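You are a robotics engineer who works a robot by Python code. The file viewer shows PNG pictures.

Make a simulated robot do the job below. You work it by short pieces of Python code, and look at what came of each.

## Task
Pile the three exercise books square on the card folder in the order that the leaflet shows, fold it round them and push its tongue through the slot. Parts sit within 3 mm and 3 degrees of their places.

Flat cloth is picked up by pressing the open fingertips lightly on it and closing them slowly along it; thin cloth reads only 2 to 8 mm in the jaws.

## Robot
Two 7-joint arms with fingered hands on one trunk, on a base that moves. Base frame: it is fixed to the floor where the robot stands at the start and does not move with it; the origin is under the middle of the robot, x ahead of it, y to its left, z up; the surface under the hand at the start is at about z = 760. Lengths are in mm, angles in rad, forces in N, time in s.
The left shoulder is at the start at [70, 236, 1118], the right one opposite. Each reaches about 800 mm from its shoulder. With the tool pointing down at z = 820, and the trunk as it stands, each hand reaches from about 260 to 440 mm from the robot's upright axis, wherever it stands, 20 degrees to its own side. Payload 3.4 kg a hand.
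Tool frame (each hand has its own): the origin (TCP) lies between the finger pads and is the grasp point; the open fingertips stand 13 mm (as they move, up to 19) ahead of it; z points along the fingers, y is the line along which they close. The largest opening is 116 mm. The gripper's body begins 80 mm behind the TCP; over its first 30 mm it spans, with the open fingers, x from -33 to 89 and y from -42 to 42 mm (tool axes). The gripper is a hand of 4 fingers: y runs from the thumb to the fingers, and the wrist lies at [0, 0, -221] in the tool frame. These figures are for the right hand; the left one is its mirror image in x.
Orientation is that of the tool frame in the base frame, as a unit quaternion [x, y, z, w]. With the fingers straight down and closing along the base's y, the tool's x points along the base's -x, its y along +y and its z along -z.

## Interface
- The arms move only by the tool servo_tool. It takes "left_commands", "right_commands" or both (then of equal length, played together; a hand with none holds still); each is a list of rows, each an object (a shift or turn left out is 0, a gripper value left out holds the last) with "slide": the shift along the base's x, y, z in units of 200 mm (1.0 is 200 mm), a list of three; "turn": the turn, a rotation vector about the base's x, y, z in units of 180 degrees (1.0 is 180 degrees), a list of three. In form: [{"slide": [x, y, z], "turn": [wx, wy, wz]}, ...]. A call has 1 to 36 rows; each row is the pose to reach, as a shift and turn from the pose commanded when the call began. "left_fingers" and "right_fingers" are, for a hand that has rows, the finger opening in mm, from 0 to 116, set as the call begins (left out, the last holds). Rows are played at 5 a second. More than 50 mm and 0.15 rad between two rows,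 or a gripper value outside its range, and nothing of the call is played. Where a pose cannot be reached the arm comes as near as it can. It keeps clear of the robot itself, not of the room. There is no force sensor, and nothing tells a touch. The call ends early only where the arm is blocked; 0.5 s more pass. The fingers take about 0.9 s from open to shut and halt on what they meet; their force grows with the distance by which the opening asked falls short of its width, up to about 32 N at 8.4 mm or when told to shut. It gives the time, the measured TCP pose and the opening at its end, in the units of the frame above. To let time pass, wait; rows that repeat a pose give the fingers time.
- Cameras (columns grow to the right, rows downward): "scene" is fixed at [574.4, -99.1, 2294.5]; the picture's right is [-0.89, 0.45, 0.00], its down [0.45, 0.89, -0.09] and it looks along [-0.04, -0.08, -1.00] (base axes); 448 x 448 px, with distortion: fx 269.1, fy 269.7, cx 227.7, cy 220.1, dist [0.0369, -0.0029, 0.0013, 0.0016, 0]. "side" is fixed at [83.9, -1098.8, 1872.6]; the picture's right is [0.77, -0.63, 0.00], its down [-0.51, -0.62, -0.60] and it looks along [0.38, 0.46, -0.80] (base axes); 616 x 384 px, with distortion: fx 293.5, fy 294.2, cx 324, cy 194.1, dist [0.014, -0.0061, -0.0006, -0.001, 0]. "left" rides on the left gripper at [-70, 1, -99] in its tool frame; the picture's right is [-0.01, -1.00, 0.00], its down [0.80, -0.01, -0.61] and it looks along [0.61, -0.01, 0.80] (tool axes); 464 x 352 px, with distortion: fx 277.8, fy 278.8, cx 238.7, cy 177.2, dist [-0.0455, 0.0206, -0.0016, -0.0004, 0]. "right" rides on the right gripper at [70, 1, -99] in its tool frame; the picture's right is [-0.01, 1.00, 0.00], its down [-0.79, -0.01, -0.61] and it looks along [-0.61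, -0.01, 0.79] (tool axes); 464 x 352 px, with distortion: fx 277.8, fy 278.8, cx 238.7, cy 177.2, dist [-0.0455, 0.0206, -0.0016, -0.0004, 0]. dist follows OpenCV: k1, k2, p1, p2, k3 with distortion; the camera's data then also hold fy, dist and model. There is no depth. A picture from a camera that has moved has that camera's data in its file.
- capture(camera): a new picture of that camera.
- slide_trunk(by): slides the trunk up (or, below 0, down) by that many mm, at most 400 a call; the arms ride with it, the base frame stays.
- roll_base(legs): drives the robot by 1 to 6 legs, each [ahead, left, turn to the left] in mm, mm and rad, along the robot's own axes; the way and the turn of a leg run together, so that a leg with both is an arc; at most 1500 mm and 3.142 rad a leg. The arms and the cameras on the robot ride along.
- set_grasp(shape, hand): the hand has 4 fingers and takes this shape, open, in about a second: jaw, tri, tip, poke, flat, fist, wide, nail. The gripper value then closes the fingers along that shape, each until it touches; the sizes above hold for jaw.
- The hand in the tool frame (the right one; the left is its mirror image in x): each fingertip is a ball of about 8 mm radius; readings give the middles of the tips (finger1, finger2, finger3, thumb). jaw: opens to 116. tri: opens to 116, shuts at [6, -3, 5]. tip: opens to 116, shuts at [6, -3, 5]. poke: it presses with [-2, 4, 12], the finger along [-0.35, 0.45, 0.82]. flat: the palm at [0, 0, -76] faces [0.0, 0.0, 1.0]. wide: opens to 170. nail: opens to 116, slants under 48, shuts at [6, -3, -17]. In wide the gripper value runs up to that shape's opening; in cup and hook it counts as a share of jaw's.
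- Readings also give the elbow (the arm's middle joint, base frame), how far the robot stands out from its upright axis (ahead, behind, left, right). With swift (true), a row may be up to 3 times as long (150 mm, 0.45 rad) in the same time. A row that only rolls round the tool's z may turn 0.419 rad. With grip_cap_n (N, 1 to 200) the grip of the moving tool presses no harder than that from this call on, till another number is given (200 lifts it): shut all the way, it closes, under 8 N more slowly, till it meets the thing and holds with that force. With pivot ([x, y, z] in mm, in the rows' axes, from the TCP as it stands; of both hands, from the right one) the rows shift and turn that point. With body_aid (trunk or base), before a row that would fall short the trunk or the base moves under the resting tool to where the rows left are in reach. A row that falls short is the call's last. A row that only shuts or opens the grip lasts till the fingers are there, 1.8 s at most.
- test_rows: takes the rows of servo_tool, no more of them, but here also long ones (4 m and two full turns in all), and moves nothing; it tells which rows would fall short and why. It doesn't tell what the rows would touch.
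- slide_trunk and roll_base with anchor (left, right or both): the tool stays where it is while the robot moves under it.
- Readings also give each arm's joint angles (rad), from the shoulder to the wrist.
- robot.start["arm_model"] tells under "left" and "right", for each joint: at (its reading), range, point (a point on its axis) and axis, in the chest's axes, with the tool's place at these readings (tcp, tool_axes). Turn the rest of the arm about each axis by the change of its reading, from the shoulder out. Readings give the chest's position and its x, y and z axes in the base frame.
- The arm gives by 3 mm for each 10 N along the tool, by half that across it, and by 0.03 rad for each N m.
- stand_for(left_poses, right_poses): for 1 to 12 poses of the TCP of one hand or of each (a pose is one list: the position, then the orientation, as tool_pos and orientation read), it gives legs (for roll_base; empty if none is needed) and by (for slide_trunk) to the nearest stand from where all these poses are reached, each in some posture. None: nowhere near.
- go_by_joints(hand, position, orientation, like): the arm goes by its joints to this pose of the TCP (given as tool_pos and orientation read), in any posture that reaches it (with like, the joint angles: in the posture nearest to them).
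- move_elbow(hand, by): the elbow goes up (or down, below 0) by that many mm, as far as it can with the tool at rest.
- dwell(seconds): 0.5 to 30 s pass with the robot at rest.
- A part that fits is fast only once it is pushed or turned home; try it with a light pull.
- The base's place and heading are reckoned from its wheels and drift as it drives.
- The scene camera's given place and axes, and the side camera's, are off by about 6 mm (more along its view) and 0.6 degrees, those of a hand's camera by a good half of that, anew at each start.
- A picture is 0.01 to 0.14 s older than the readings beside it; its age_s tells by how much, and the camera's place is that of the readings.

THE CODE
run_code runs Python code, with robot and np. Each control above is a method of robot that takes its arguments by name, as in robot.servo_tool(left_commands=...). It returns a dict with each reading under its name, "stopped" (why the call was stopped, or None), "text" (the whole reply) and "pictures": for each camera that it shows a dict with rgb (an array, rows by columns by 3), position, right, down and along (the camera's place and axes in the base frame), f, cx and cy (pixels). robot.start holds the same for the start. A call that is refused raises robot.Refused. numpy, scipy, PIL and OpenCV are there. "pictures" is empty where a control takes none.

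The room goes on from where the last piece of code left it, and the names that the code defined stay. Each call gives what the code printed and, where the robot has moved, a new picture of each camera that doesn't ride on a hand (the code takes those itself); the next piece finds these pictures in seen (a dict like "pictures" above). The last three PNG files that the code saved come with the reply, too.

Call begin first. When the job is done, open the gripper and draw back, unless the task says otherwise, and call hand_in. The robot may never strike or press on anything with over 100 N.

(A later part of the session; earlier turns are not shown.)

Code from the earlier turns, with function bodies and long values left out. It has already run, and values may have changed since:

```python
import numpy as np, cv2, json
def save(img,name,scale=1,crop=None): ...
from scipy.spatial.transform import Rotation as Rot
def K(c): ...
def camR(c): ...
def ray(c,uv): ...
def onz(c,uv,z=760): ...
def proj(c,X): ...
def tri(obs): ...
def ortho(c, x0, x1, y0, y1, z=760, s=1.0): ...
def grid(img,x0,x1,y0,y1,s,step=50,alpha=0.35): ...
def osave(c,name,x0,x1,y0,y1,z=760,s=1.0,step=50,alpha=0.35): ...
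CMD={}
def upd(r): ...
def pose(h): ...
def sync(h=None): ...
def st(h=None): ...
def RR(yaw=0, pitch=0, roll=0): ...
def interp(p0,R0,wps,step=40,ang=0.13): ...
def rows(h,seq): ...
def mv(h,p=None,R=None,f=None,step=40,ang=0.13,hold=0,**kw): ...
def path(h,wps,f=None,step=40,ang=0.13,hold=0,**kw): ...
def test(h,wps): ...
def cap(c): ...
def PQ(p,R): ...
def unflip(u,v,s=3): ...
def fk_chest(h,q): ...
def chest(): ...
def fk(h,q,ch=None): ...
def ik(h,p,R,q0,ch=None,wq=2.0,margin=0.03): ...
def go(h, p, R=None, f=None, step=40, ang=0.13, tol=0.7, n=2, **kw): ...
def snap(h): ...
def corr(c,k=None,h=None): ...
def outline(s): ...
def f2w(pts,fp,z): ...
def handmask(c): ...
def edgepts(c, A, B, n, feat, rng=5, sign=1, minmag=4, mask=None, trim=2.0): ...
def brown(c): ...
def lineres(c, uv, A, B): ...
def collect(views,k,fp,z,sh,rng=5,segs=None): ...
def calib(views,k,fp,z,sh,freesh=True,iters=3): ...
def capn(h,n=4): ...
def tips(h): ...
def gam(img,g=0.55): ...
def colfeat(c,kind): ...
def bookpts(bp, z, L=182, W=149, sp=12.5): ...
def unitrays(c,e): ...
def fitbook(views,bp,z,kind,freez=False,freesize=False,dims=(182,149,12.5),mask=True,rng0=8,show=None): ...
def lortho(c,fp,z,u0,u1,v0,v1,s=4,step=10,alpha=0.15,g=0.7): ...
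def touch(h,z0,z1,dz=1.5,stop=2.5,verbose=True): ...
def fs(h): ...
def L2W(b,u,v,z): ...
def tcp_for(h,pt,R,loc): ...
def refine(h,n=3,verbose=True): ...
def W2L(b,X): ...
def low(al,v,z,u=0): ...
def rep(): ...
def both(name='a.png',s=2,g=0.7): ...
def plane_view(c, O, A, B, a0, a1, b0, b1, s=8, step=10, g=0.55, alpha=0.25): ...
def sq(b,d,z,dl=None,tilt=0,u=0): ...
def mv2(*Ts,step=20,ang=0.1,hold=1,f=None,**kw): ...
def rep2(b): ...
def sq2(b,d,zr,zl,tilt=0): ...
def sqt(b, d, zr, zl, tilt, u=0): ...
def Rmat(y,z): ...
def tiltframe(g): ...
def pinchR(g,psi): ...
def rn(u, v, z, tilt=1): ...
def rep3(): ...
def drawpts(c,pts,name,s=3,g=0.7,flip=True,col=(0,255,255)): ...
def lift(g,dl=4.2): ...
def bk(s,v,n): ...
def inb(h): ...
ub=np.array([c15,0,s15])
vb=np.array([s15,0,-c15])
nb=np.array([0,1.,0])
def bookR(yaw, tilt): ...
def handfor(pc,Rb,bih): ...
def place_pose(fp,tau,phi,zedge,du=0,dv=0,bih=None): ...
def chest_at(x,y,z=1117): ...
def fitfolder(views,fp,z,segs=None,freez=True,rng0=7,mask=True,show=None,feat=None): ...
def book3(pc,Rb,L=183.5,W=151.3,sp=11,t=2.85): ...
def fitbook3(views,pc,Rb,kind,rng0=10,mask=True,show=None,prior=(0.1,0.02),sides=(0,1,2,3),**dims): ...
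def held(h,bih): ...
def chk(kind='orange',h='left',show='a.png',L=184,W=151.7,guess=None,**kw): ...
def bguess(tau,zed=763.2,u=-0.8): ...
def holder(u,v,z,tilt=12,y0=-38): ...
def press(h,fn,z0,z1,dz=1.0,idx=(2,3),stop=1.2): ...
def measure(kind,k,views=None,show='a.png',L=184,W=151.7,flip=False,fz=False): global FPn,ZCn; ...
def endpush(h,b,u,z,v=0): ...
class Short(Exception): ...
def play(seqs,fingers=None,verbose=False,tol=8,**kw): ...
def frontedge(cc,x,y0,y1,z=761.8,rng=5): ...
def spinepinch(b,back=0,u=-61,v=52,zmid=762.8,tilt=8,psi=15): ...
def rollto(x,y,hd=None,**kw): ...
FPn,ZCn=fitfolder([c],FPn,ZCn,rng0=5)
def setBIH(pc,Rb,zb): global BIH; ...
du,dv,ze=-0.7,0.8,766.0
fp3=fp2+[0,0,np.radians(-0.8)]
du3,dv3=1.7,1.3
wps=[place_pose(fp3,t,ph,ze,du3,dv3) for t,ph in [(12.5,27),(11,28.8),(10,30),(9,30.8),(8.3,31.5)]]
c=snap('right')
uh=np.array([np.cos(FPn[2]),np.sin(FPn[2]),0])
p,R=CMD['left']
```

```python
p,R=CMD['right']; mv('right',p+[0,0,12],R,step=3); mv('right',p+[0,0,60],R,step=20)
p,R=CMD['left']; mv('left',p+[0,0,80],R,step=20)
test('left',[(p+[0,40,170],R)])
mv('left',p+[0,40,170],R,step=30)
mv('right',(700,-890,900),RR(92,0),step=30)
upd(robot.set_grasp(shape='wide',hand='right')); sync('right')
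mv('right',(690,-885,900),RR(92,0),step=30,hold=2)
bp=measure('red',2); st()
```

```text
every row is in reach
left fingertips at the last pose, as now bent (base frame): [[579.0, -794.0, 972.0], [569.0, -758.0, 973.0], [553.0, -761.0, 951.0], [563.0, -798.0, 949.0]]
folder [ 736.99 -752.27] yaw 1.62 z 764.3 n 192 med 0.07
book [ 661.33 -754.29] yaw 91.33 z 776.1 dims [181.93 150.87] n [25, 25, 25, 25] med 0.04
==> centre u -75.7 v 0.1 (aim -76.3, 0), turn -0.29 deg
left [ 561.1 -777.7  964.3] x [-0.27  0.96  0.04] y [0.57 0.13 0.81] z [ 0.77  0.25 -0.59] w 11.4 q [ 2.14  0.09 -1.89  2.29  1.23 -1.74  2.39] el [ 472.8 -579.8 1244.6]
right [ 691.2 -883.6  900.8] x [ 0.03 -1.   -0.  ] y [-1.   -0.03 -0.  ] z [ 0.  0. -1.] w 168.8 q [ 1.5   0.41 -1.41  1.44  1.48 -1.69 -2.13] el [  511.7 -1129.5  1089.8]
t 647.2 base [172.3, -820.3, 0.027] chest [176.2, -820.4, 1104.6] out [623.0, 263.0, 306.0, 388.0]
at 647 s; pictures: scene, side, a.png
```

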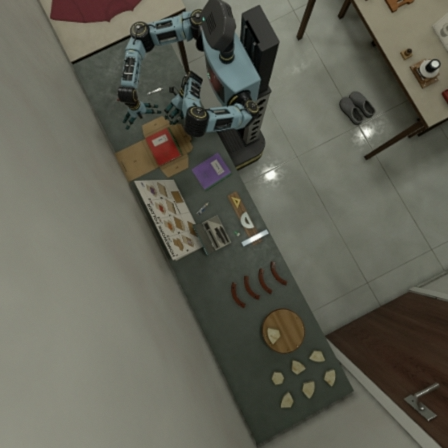

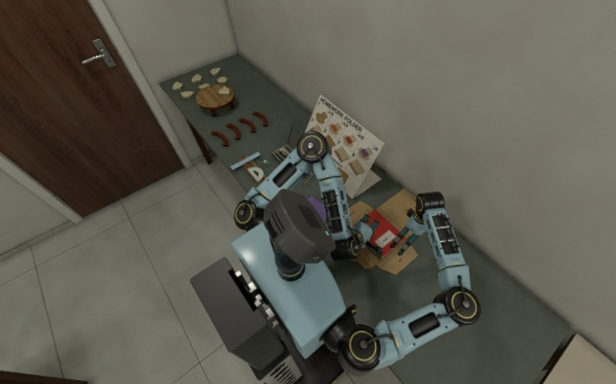

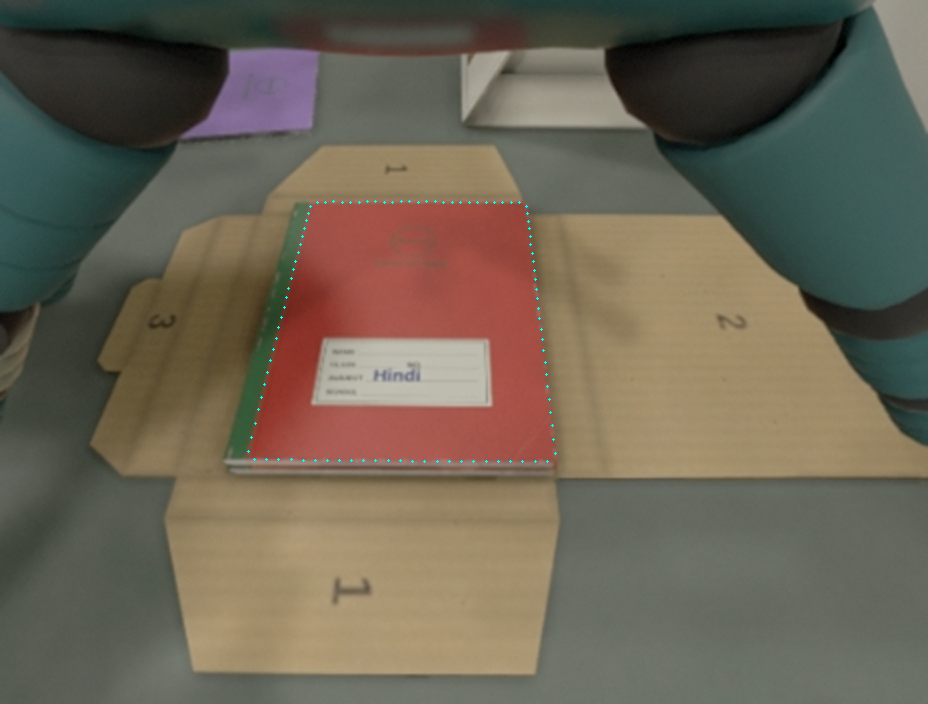

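```python
mv('right',(690,-920,960),RR(80,0),step=30)
upd(robot.set_grasp(shape='jaw',hand='right')); sync('right')
test('right',[((640,-1000,980),RR(30,0))])
mv('right',(640,-1000,980),RR(30,0),step=30)
rollto(-20,-825)
rollto(-30,-400)
st()
a,b=both('a.png')
```

```text
every row is in reach
right fingertips at the last pose, as now bent (base frame): [[590.0, -951.0, 976.0], [622.0, -932.0, 976.0], [690.0, -1049.0, 976.0], [657.0, -1067.0, 976.0]]
base [-26.4, -828.0, 0.027]
base [-25.7, -406.6, 0.031]
left [ 365.  -363.3  965.2] x [-0.28  0.96  0.04] y [0.58 0.13 0.81] z [ 0.77  0.25 -0.59] w 11.4 q [ 2.14  0.09 -1.88  2.29  1.23 -1.74  2.38] el [ 274.2 -164.6 1242.2]
right [ 442.6 -585.3  980.4] x [-0.86 -0.51 -0.  ] y [-0.51  0.86 -0.  ] z [ 0. -0. -1.] w 115.5 q [ 1.64  0.83 -1.35  1.8   1.68 -1.83 -1.09] el [ 258.5 -819.5 1122.5]
t 656.3 base [-25.7, -406.6, 0.031] chest [-22.6, -407.5, 1101.1] out [523.0, 263.0, 307.0, 489.0]
at 656 s; pictures: scene, side, a.png
```

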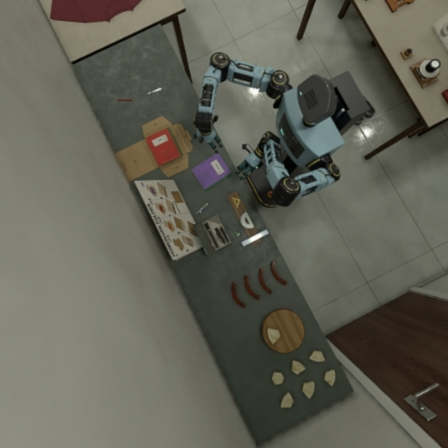

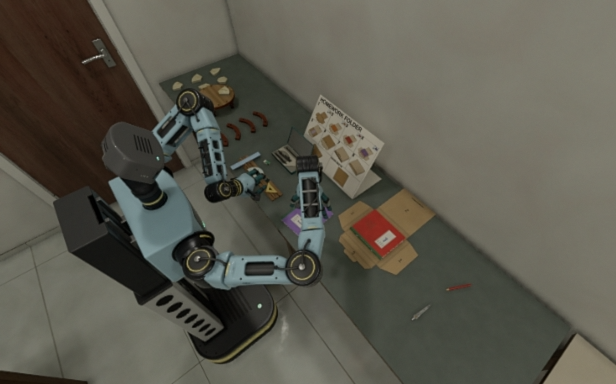

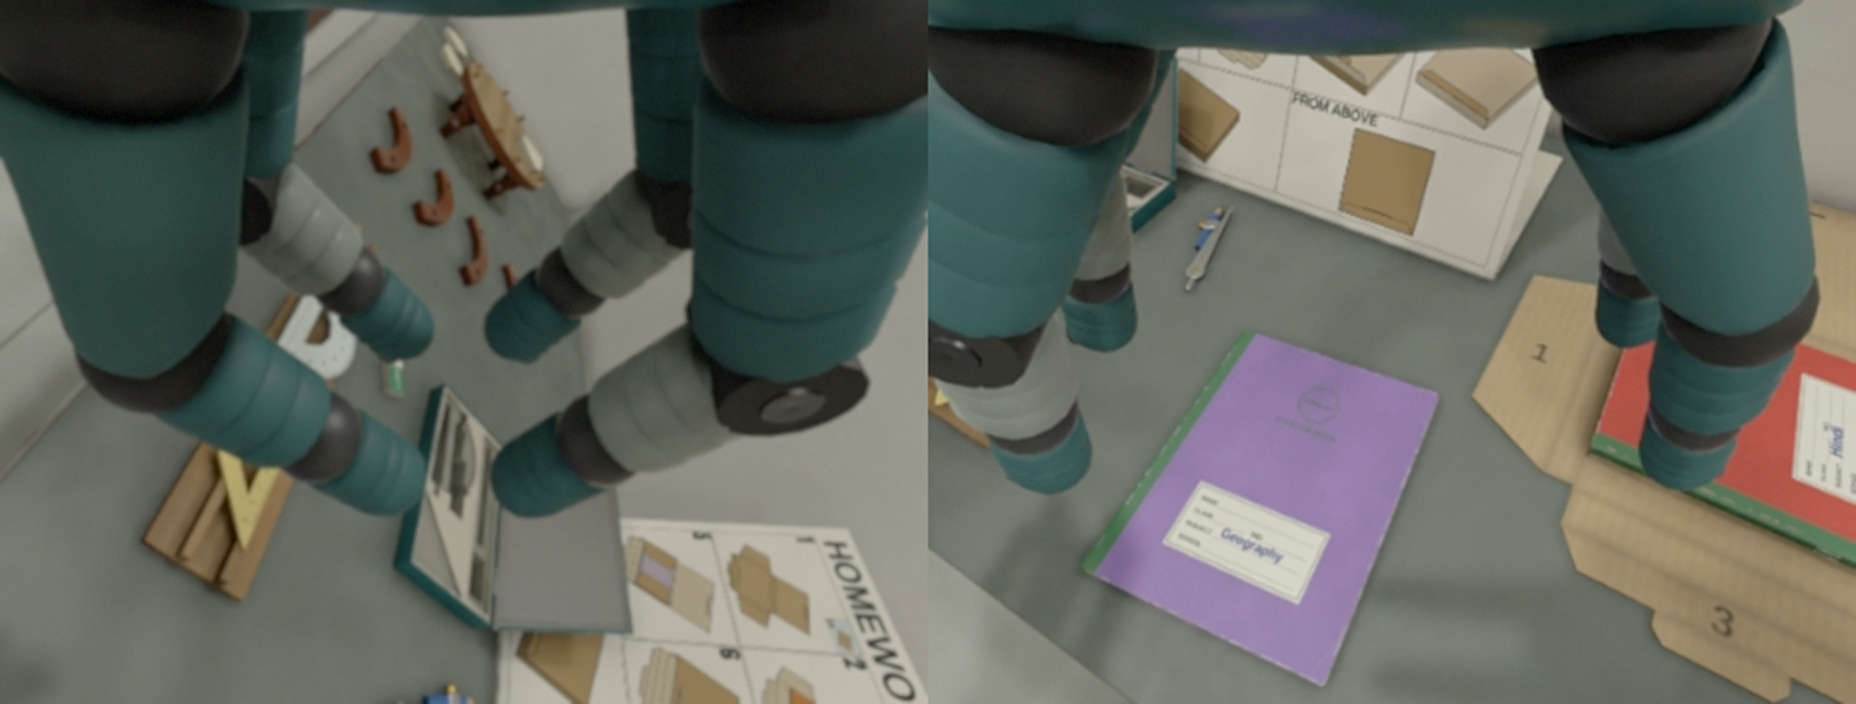

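```python
cb=corr(b)
def B(px,z): 
    return onz(cb,(463-(px[0]-928)/2,351-px[1]/2),z)[0]
cs=np.array([B(q,767.5) for q in [(1246,332),(1439,394),(1324,686),(1084,570)]]); print(cs.round(1))
print([B(q,761.8).round(1) for q in [(932,552),(1030,624),(1130,699)]])
ctr=cs.mean(0); d=(cs[0]+cs[1]-cs[2]-cs[3]); 
pb,z2,dm=fitbook([b],np.array([ctr[0],ctr[1],np.arctan2(d[1],d[0])]),767.5,'purple',False,True,dims=(183,151,11),show='a.png')
test('right',[endpush('right',pb,110,860),endpush('right',pb,110,769),endpush('right',pb,-20,769)])
```

```text
[[ 553.1 -412.4  767.5]
 [ 575.5 -558.1  767.5]
 [ 395.3 -584.3  767.5]
 [ 374.1 -439.   767.5]]
[array([ 335.6, -350.7,  761.8]), array([ 339.3, -431.9,  761.8]), array([ 341.8, -503.3,  761.8])]
book [ 474.95 -495.48] yaw 8.12 z 767.5 dims [182.6 151.1] n [25, 25, 25, 25] med 0.06
every row is in reach
right fingertips at the last pose, as now bent (base frame): [[446.0, -432.0, 769.0], [483.0, -427.0, 774.0], [501.0, -558.0, 775.0], [464.0, -563.0, 769.0]]
at 656 s; pictures: scene, side, a.png
```

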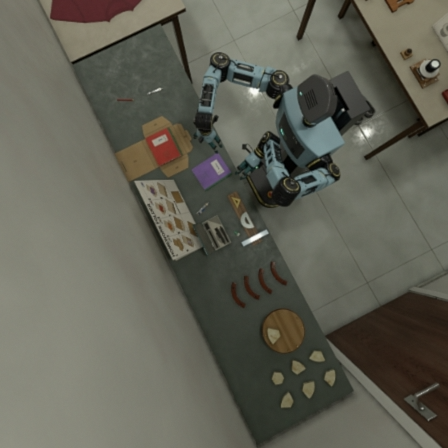

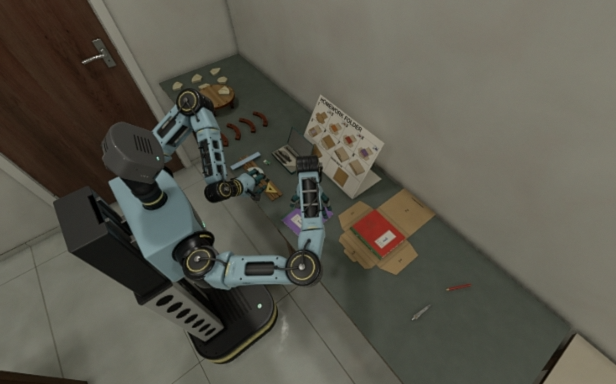

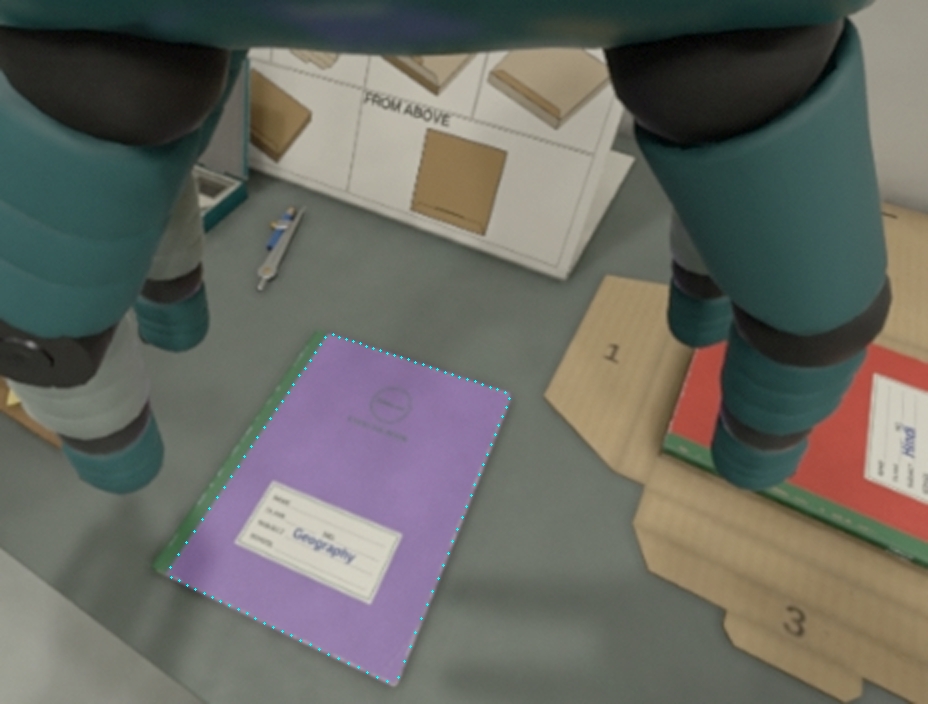

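```python
mv('right',*endpush('right',pb,112,860),f=100,step=30,hold=1)
mv('right',*endpush('right',pb,112,785),step=15,hold=1)
refine('right'); mv('right',*endpush('right',pb,112,772),step=5,hold=2); fs('right')
mv('right',*endpush('right',pb,112,769.3),step=5,hold=2); fs('right')
mv('right',*endpush('right',pb,99.3,769.3),step=4)
pbf=np.array([385,-504,np.radians(2.3)])
wps=[endpush('right',pb*(1-a_)+pbf*a_,99.3,769.3) for a_ in np.linspace(0,1,19)[1:]]
play({'right':wps+[wps[-1]]*2}); fs('right')
c=snap('right'); save(gam(c['rgb'][::-1,::-1],0.75),'a.png',2)
```

```text
offset [ 0.97 -0.44 -0.93] sd [0.05 0.05 0.26] rot [ 0.01  0.07 -0.07]
right tcp [ 601.8 -475.6  780. ] cmd [ 603.76 -477.09  779.6 ] w 98.9 tipz [772.77 777.65 777.95 772.86] ft [ 57.7   4.6  57.5   5.  -58.    4.8 -57.6   4.7]
right tcp [ 603.  -476.1  777.2] cmd [ 603.76 -477.09  776.9 ] w 98.9 tipz [770.08 774.97 775.04 769.95] ft [ 57.7   4.6  57.5   5.  -58.    4.8 -57.6   4.7]
right tcp [ 500.8 -498.9  776.7] cmd [ 502.32 -499.29  776.9 ] w 98.9 tipz [769.48 774.66 774.65 769.27] ft [ 57.7   4.6  57.5   5.  -58.    4.8 -57.6   4.7]
at 669 s; pictures: scene, side, a.png
```

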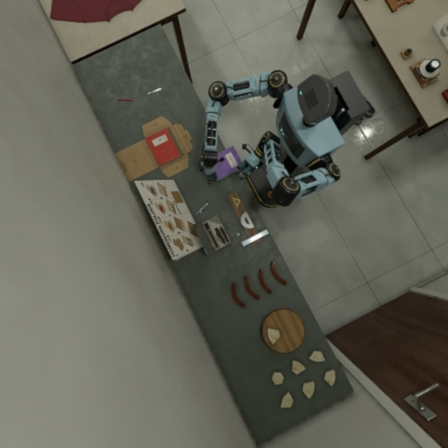

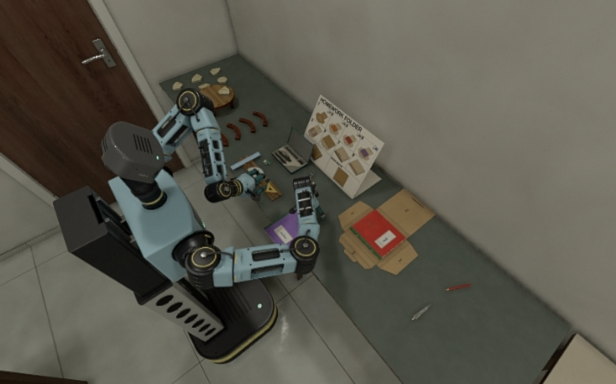

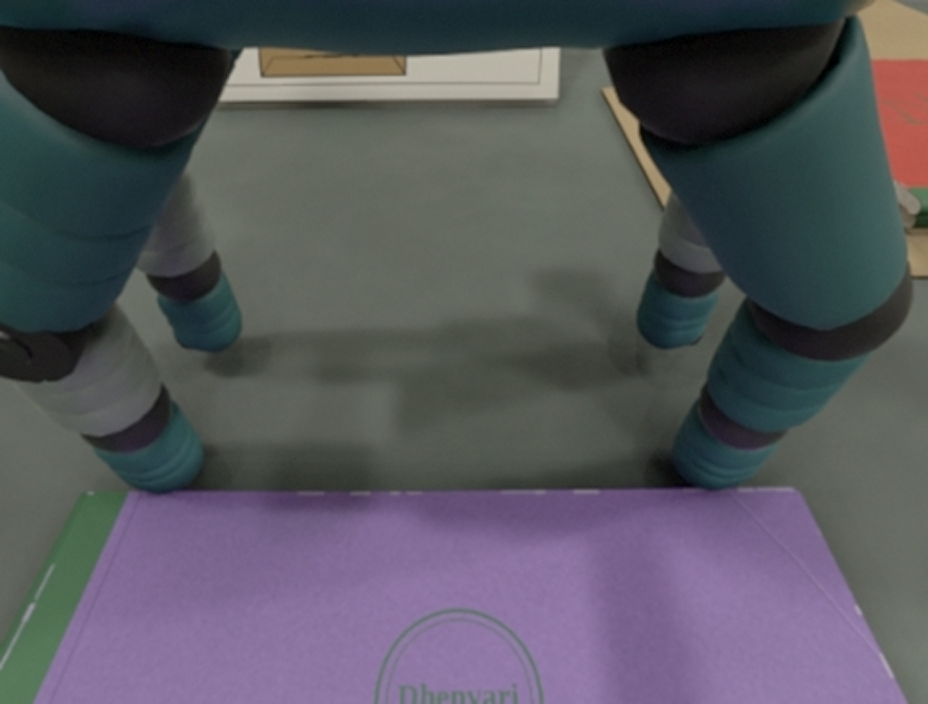

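```python
pbf=np.array([369,-504.6,np.radians(2.3)])
mv('right',*endpush('right',pbf,99.3,769.3),step=4,hold=2); fs('right')
mv('right',*endpush('right',pbf,106,775),step=4)
mv('right',*endpush('right',pbf,106,860),step=25)
test('right',[((400,-640,980),RR(40,0))])
mv('right',(400,-640,980),RR(40,0),f=116,step=30,hold=2)
b=snap('right')
pb,z2,dm=fitbook([b],pbf,767.5,'purple',False,False,dims=(182.8,151.1,11),show='a.png')
```

```text
right tcp [ 484.2 -497.8  777.6] cmd [ 486.32 -499.89  776.9 ] w 98.9 tipz [770.38 775.56 775.55 770.17] ft [ 57.7   4.6  57.5   5.  -58.    4.8 -57.6   4.7]
every row is in reach
right fingertips at the last pose, as now bent (base frame): [[347.0, -607.0, 976.0], [376.0, -582.0, 975.0], [451.0, -671.0, 976.0], [422.0, -696.0, 975.0]]
book [ 368.   -505.39] yaw 2.31 z 767.5 dims [182.8 151.1] n [25, 23, 22, 20] med 0.16
at 676 s; pictures: scene, side, a.png
```

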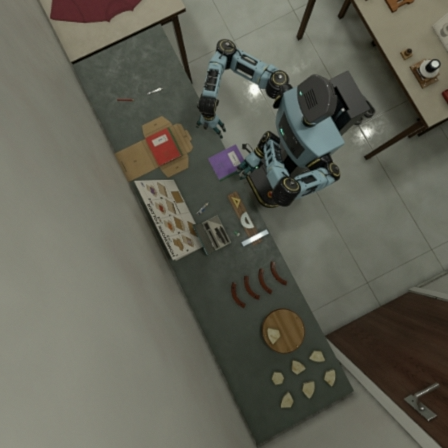

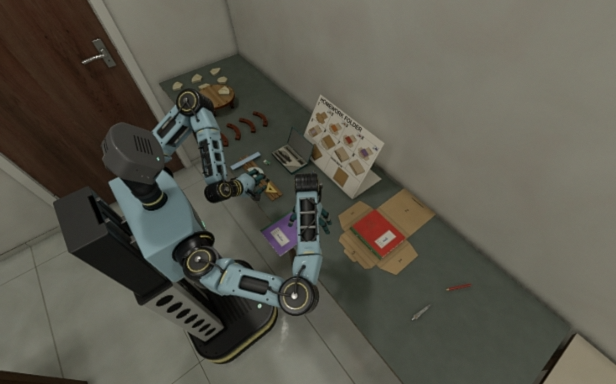

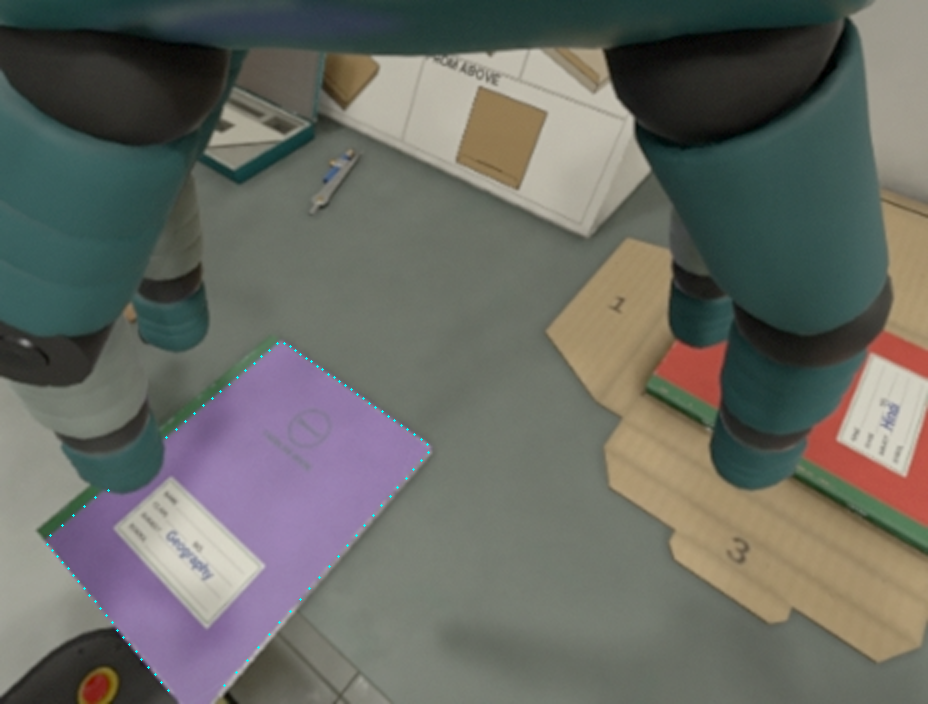

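```python
mv('right',(420,-700,980),RR(35,0),step=30)
rollto(-108,-408)
BIH0=(np.array([0,0,5.])+61*ub-52*vb, Rot.from_matrix(np.c_[ub,vb,nb]))
p,R=spinepinch(pb,70)
wps=[((420,-350,960),bookR(90,35)*BIH0[1].inv()),((410,-370,960),bookR(55,35)*BIH0[1].inv()),((370,-400,960),bookR(20,25)*BIH0[1].inv()),(p+[15,-30,170],R),(p+[-12,0,80],R)]
test('left',wps+[(p+[-5,0,0],R),spinepinch(pb,0)])
```

```text
base [-109.3, -408.6, 0.019]
every row is in reach
left fingertips at the last pose, as now bent (base frame): [[286.0, -464.0, 776.0], [323.0, -452.0, 776.0], [321.0, -449.0, 748.0], [285.0, -460.0, 748.0]]
at 678 s; pictures: scene, side
```

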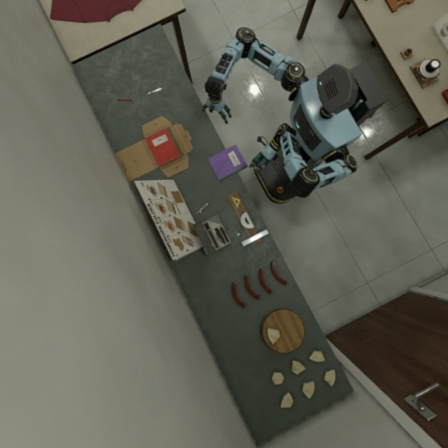

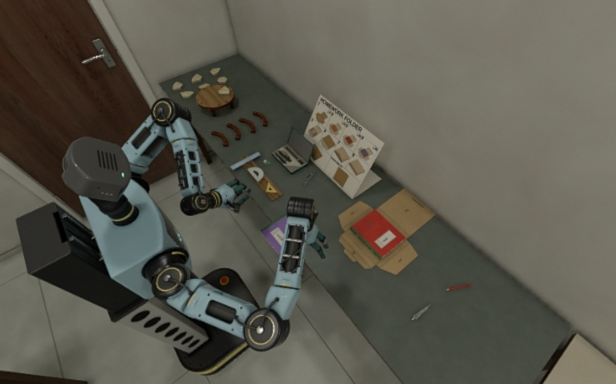

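```python
path('left',wps,f=39,step=30,ang=0.1,hold=2)
st('left')
a,b=both('b.png')
pb,z2,dm=fitbook([a,b],pb,767.5,'purple',False,False,dims=(182.8,151.1,11),rng0=10,show='a.png')
```

```text
left [ 269.9 -383.4  841.8] x [ 0.95  0.3  -0.  ] y [ 0.04 -0.13  0.99] z [ 0.29 -0.95 -0.13] w 38.1 q [ 0.47  1.06 -1.18  2.1  -0.34  0.29  1.12] el [ 28.3  58.1 968.9]
t 684.7 base [-109.3, -408.6, 0.019] chest [-106.2, -408.0, 1101.1] out [501.0, 263.0, 532.0, 548.0]
book [ 367.43 -504.27] yaw 2.48 z 767.49 dims [182.8 151.1] n [18, 23, 18, 12, 25, 25, 14, 14] med 0.26
at 685 s; pictures: scene, side, b.png, a.png
```

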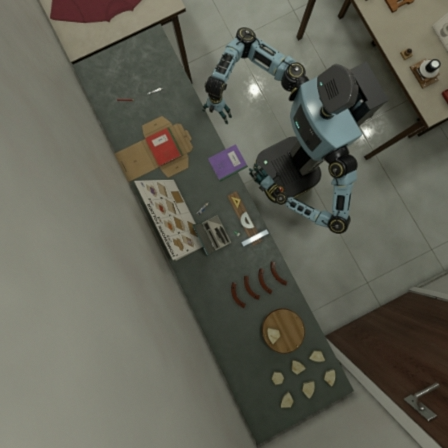

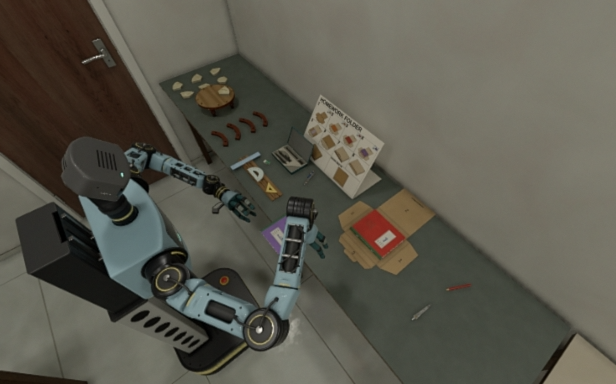

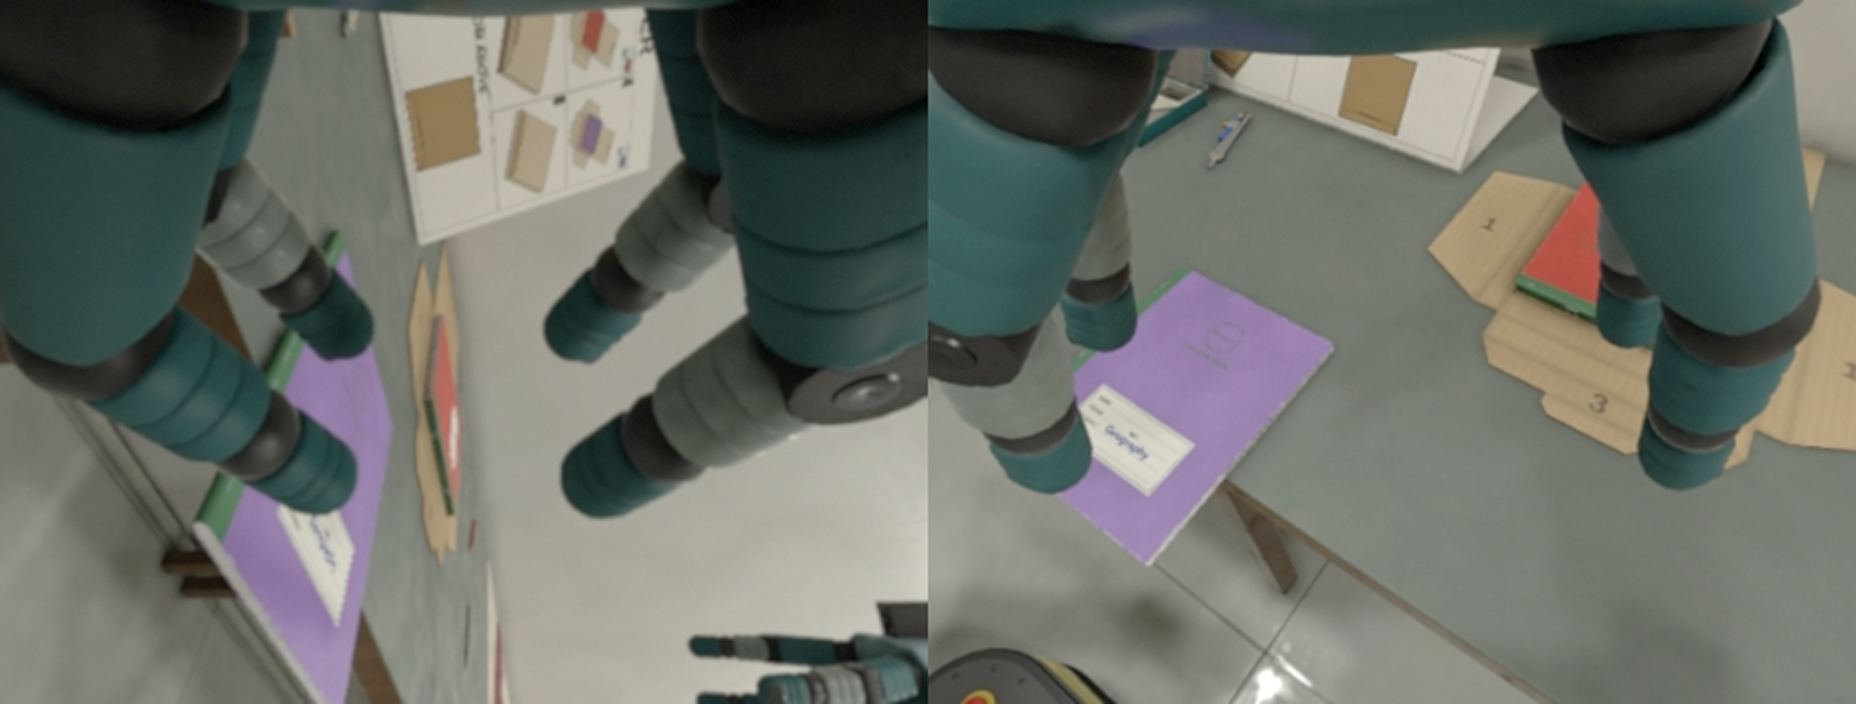

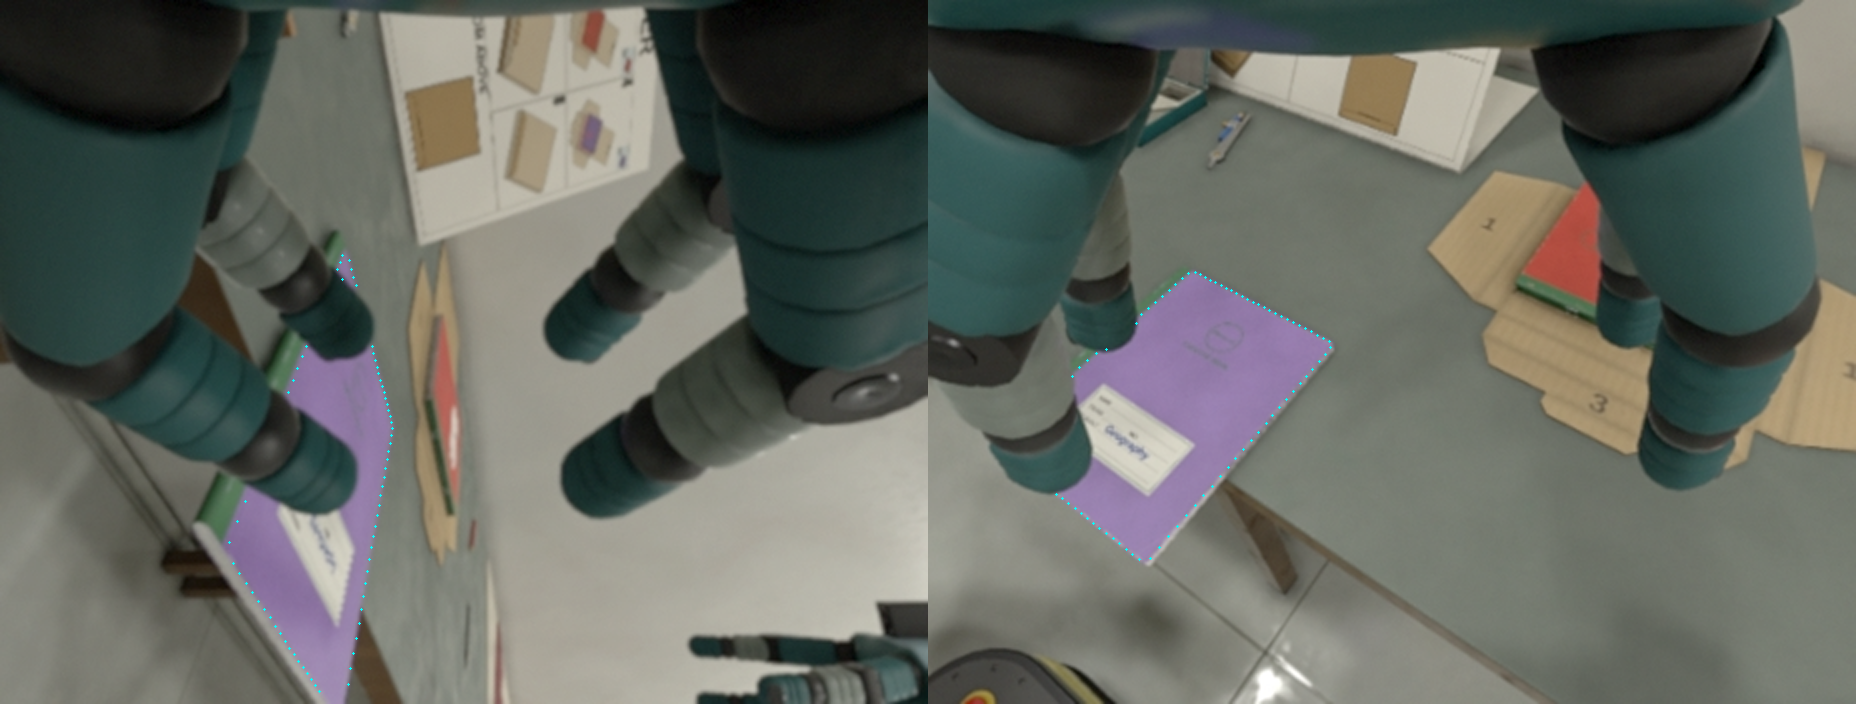

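```python
p,R=spinepinch(pb,70)
mv('left',p+[-5,0,0],R,step=25,hold=2)
refine('left')
p,R=spinepinch(pb,40)
mv('left',p+[-2,0,0],R,step=12,hold=2)
fs('left'); print(tips('left'))
a=snap('left'); save(gam(a['rgb'][::-1,::-1],0.6),'a.png',2)
```

```text
offset [-1.9   0.83 -0.33] sd [0.12 0.12 0.33] rot [-0.4   0.2  -0.17]
left tcp [ 290.6 -413.1  764.8] cmd [ 288.74 -412.07  763.5 ] w 38.1 tipz [790.91 790.   737.11 737.71] ft [ 27.1   4.8  26.1   4.7 -27.4   4.2 -26.7   4.4]
[[ 274.5  -427.13  790.91]
 [ 311.28 -415.43  790.  ]
 [ 308.77 -407.71  737.11]
 [ 272.67 -419.26  737.71]]
at 689 s; pictures: scene, side, a.png
```

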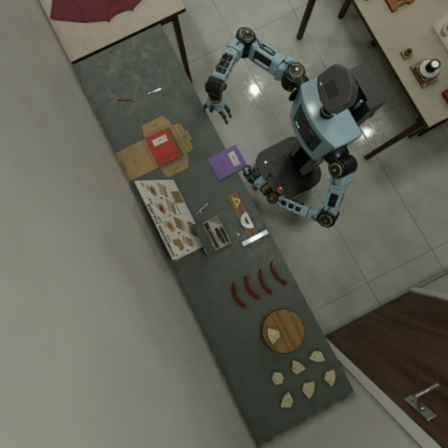

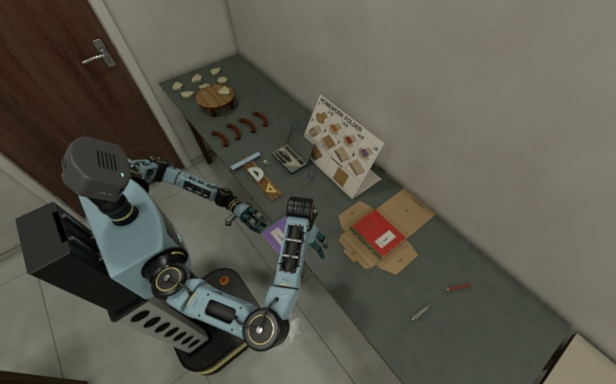

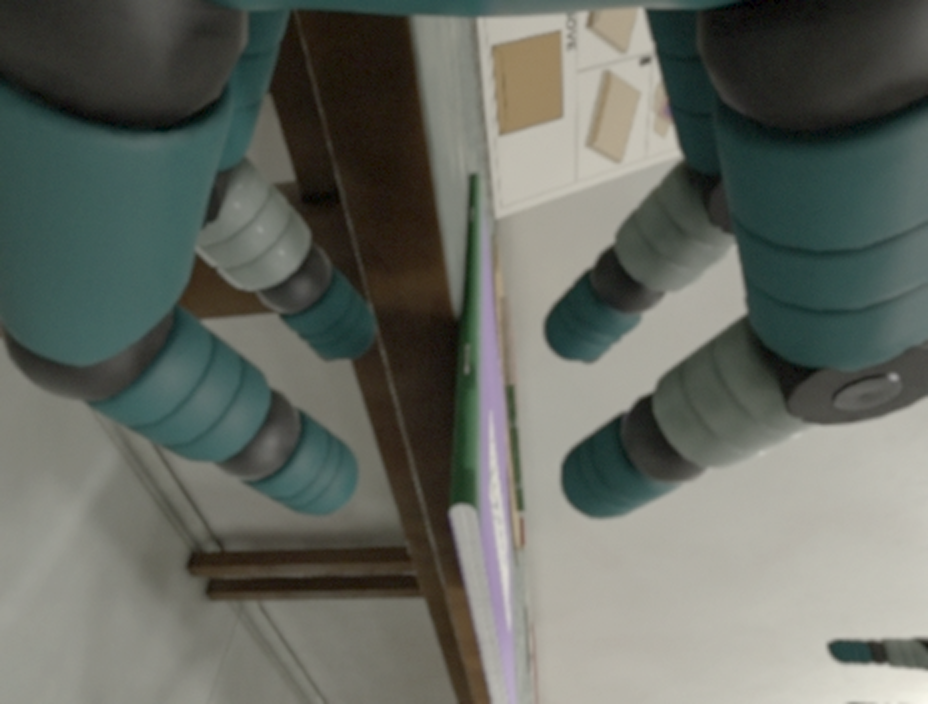

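```python
p,R=spinepinch(pb,0)
mv('left',p,R,step=8,hold=2)
fs('left')
mv('left',f=14,hold=3,grip_cap_n=200)
mv('left',f=0,hold=5)
fs('left')
p,R=CMD['left']
mv('left',p+[0,0,50],R,step=6,hold=2)
fs('left')
BIH=BIH0
a,b=both('a.png')
```

```text
left tcp [ 303.9 -451.4  762. ] cmd [ 302.75 -450.23  763.5 ] w 38.1 tipz [788.11 787.2  734.31 734.91] ft [ 27.1   4.8  26.1   4.7 -27.4   4.2 -26.7   4.4]
left tcp [ 303.9 -451.5  762.2] cmd [ 302.75 -450.23  763.5 ] w 3.8 tipz [768.57 768.59 754.67 754.94] ft [ 6.9  3.2  6.9  3.4 -7.1  3.8 -6.9  2.9]
left tcp [ 303.6 -450.4  812.7] cmd [ 302.75 -450.23  813.5 ] w 4.2 tipz [819.83 820.1  805.11 805.48] ft [ 7.7  3.6  8.1  4.2 -7.1  3.8 -6.9  2.9]
at 696 s; pictures: scene, side, a.png
```

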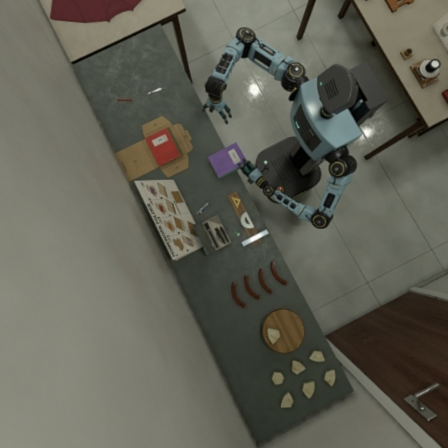

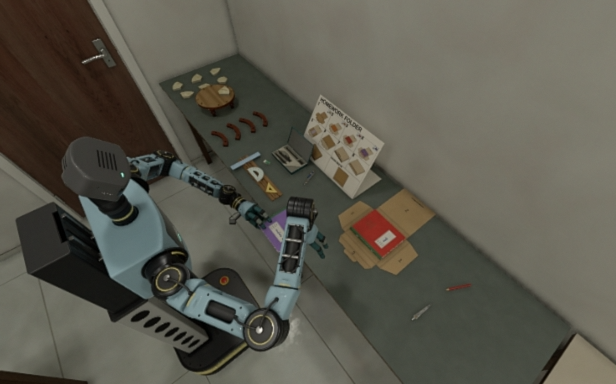

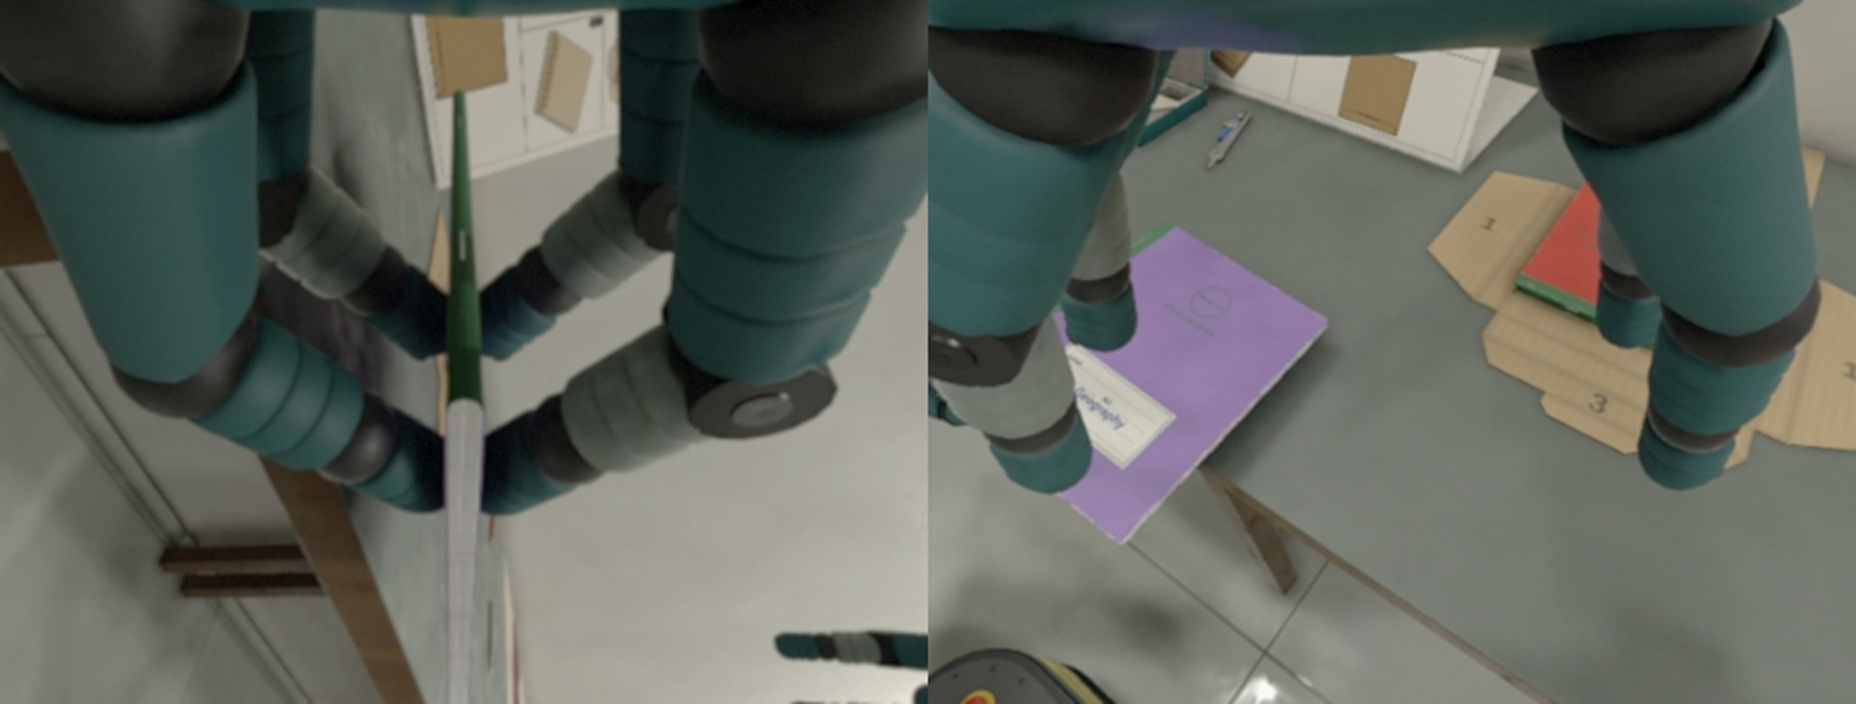

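```python
p,R=CMD['left']
mv('left',p+[0,0,120],R,step=15,hold=1)
rollto(-100,-880)
Rc=bookR(90,35)*BIH[1].inv()
wps=[((380,-880,960),bookR(20,25)*BIH[1].inv()),((420,-850,960),bookR(55,35)*BIH[1].inv()),((430,-830,960),Rc)]
r=test('left',wps)
st()
```

```text
base [-93.3, -886.0, 0.029]
every row is in reach
left fingertips at the last pose, as now bent (base frame): [[440.0, -848.0, 962.0], [433.0, -811.0, 967.0], [424.0, -811.0, 955.0], [432.0, -848.0, 950.0]]
left [ 316.6 -930.7  933.4] x [0.95 0.3  0.  ] y [ 0.04 -0.14  0.99] z [ 0.29 -0.94 -0.14] w 4.1 q [ 1.14  0.92 -1.59  2.18 -0.24  0.    1.37] el [ 133.9 -444.5 1022.2]
right [  349.4 -1179.9   980.3] x [-0.82 -0.57 -0.01] y [-0.57  0.82 -0.  ] z [ 0.01  0.   -1.  ] w 115.5 q [ 1.6   1.18 -1.29  1.9   1.68 -1.85 -1.42] el [  117.2 -1359.1  1112.6]
t 701.9 base [-93.3, -886.0, 0.029] chest [-92.8, -886.0, 1101.2] out [501.0, 263.0, 496.0, 549.0]
at 702 s; pictures: scene, side
```

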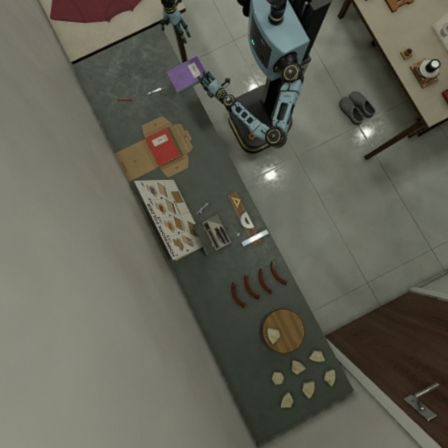

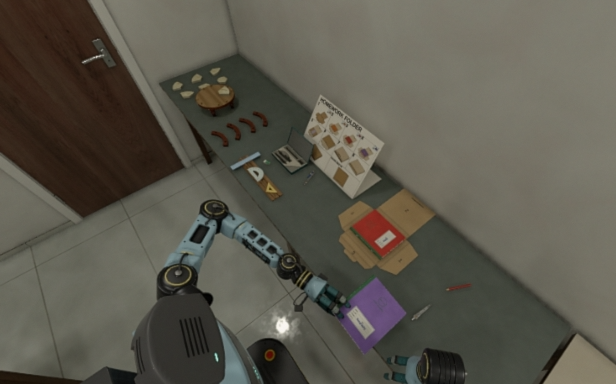

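```python
path('left',wps,step=20,ang=0.08,hold=2)
rollto(70,-870)
rollto(172,-822,anchor='left')
upd(robot.set_grasp(shape='wide',hand='right')); sync('right')
r=test('right',[((680,-980,950),RR(70,0)),((720,-895,900),RR(92,0))])
path('right',[((680,-980,950),RR(70,0)),((720,-895,900),RR(92,0))],step=30,hold=2)
c=snap('right')
FPo=FPn.copy()
FPn,ZCn=fitfolder([c],FPn,ZCn,rng0=14,show='b.png')
st()
```

```text
base [74.3, -867.9, 0.023]
base [169.7, -823.2, 0.024]
every row is in reach
right fingertips at the last pose, as now bent (base frame): [[626.0, -918.0, 913.0], [625.0, -880.0, 913.0], [813.0, -873.0, 913.0], [814.0, -911.0, 913.0]]
folder [ 742.26 -744.47] yaw 2.1 z 764.15 n 143 med 0.08
left [ 594.9 -815.4  961.1] x [-0.21  0.97  0.15] y [0.57 0.   0.82] z [ 0.79  0.26 -0.55] w 3.4 q [ 1.97  0.03 -1.84  2.09  1.08 -1.83  2.12] el [ 489.4 -599.4 1197.4]
right [ 719.2 -894.3  899.3] x [ 0.04 -1.   -0.  ] y [-1.   -0.04  0.  ] z [-0.  0. -1.] w 169.0 q [ 1.53  0.36 -1.43  1.26  1.5  -1.68 -2.25] el [  511.9 -1117.9  1092.1]
t 715.6 base [169.6, -823.3, 0.024] chest [171.7, -823.9, 1097.1] out [654.0, 263.0, 295.0, 376.0]
at 716 s; pictures: scene, side, b.png
```

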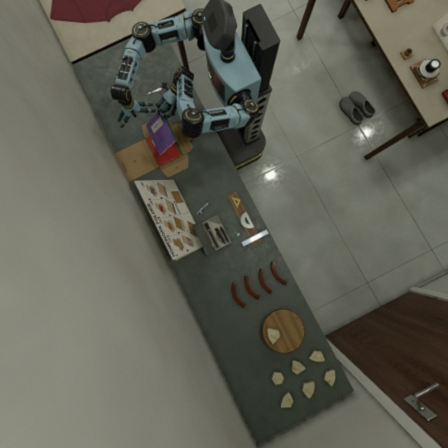

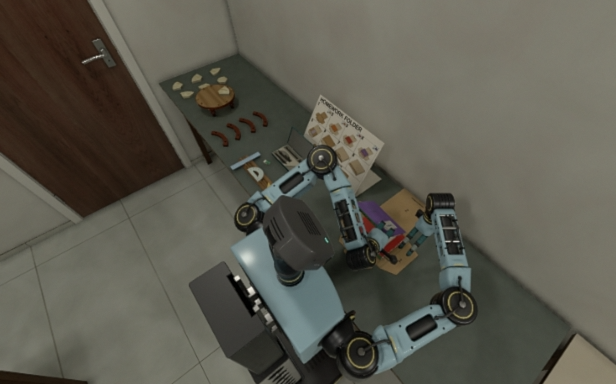

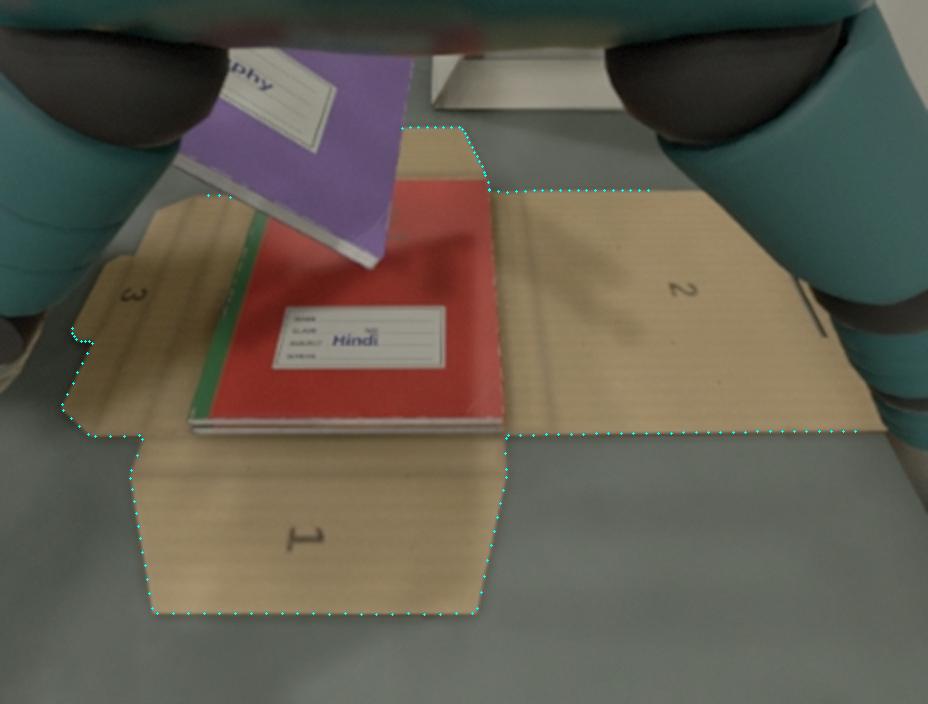

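```python
fy=np.degrees(FPn[2])
test('right',[holder(-9,-30,830),holder(-9,-30,785)])
test('left',[place_pose(FPn,35,0,811),place_pose(FPn,35,0,772),place_pose(FPn,20,18,772),place_pose(FPn,7,31.5,772)])
p,R=place_pose(FPn,35,0,808)
go('left',p,R,step=15)
c=snap('right')
FPn,ZCn=fitfolder([c],FPn,ZCn,rng0=5)
pc,Rb=fitbook3([c],*held('left',BIH),'purple',rng0=8,L=183,W=151.2,show='a.png')
print(pc,Rb.as_euler('ZYX',degrees=True)); print(held('left',BIH)[0],held('left',BIH)[1].as_euler('ZYX',degrees=True))
```

```text
right hand would fall short: row 2 (row 2: the arm would meet the other arm; short by 21.0 mm and 0.0 rad; the last pose is in reach with the trunk moved by -50.0 mm; with body_aid the robot looks for a place from which the rows are in reach)
right fingertips at the last pose, as now bent (base frame): [[609.0, -799.0, 830.0], [608.0, -761.0, 830.0], [792.0, -754.0, 791.0], [792.0, -792.0, 791.0]]
every row is in reach
left fingertips at the last pose, as now bent (base frame): [[624.0, -827.0, 796.0], [613.0, -790.0, 796.0], [605.0, -792.0, 785.0], [616.0, -829.0, 784.0]]
folder [ 742.35 -744.54] yaw 2.06 z 763.66 n 124 med 0.09
shift [-1.96 -0.79 -0.64] rot deg [ 0.02  2.63 -0.25] n [11, 25, 22] med 0.06
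[ 678.63 -748.17  853.84] [91.84 -0.06 37.72]
[ 680.6  -747.38  854.48] [92.09  0.05 35.09]
at 719 s; pictures: scene, side, a.png
```

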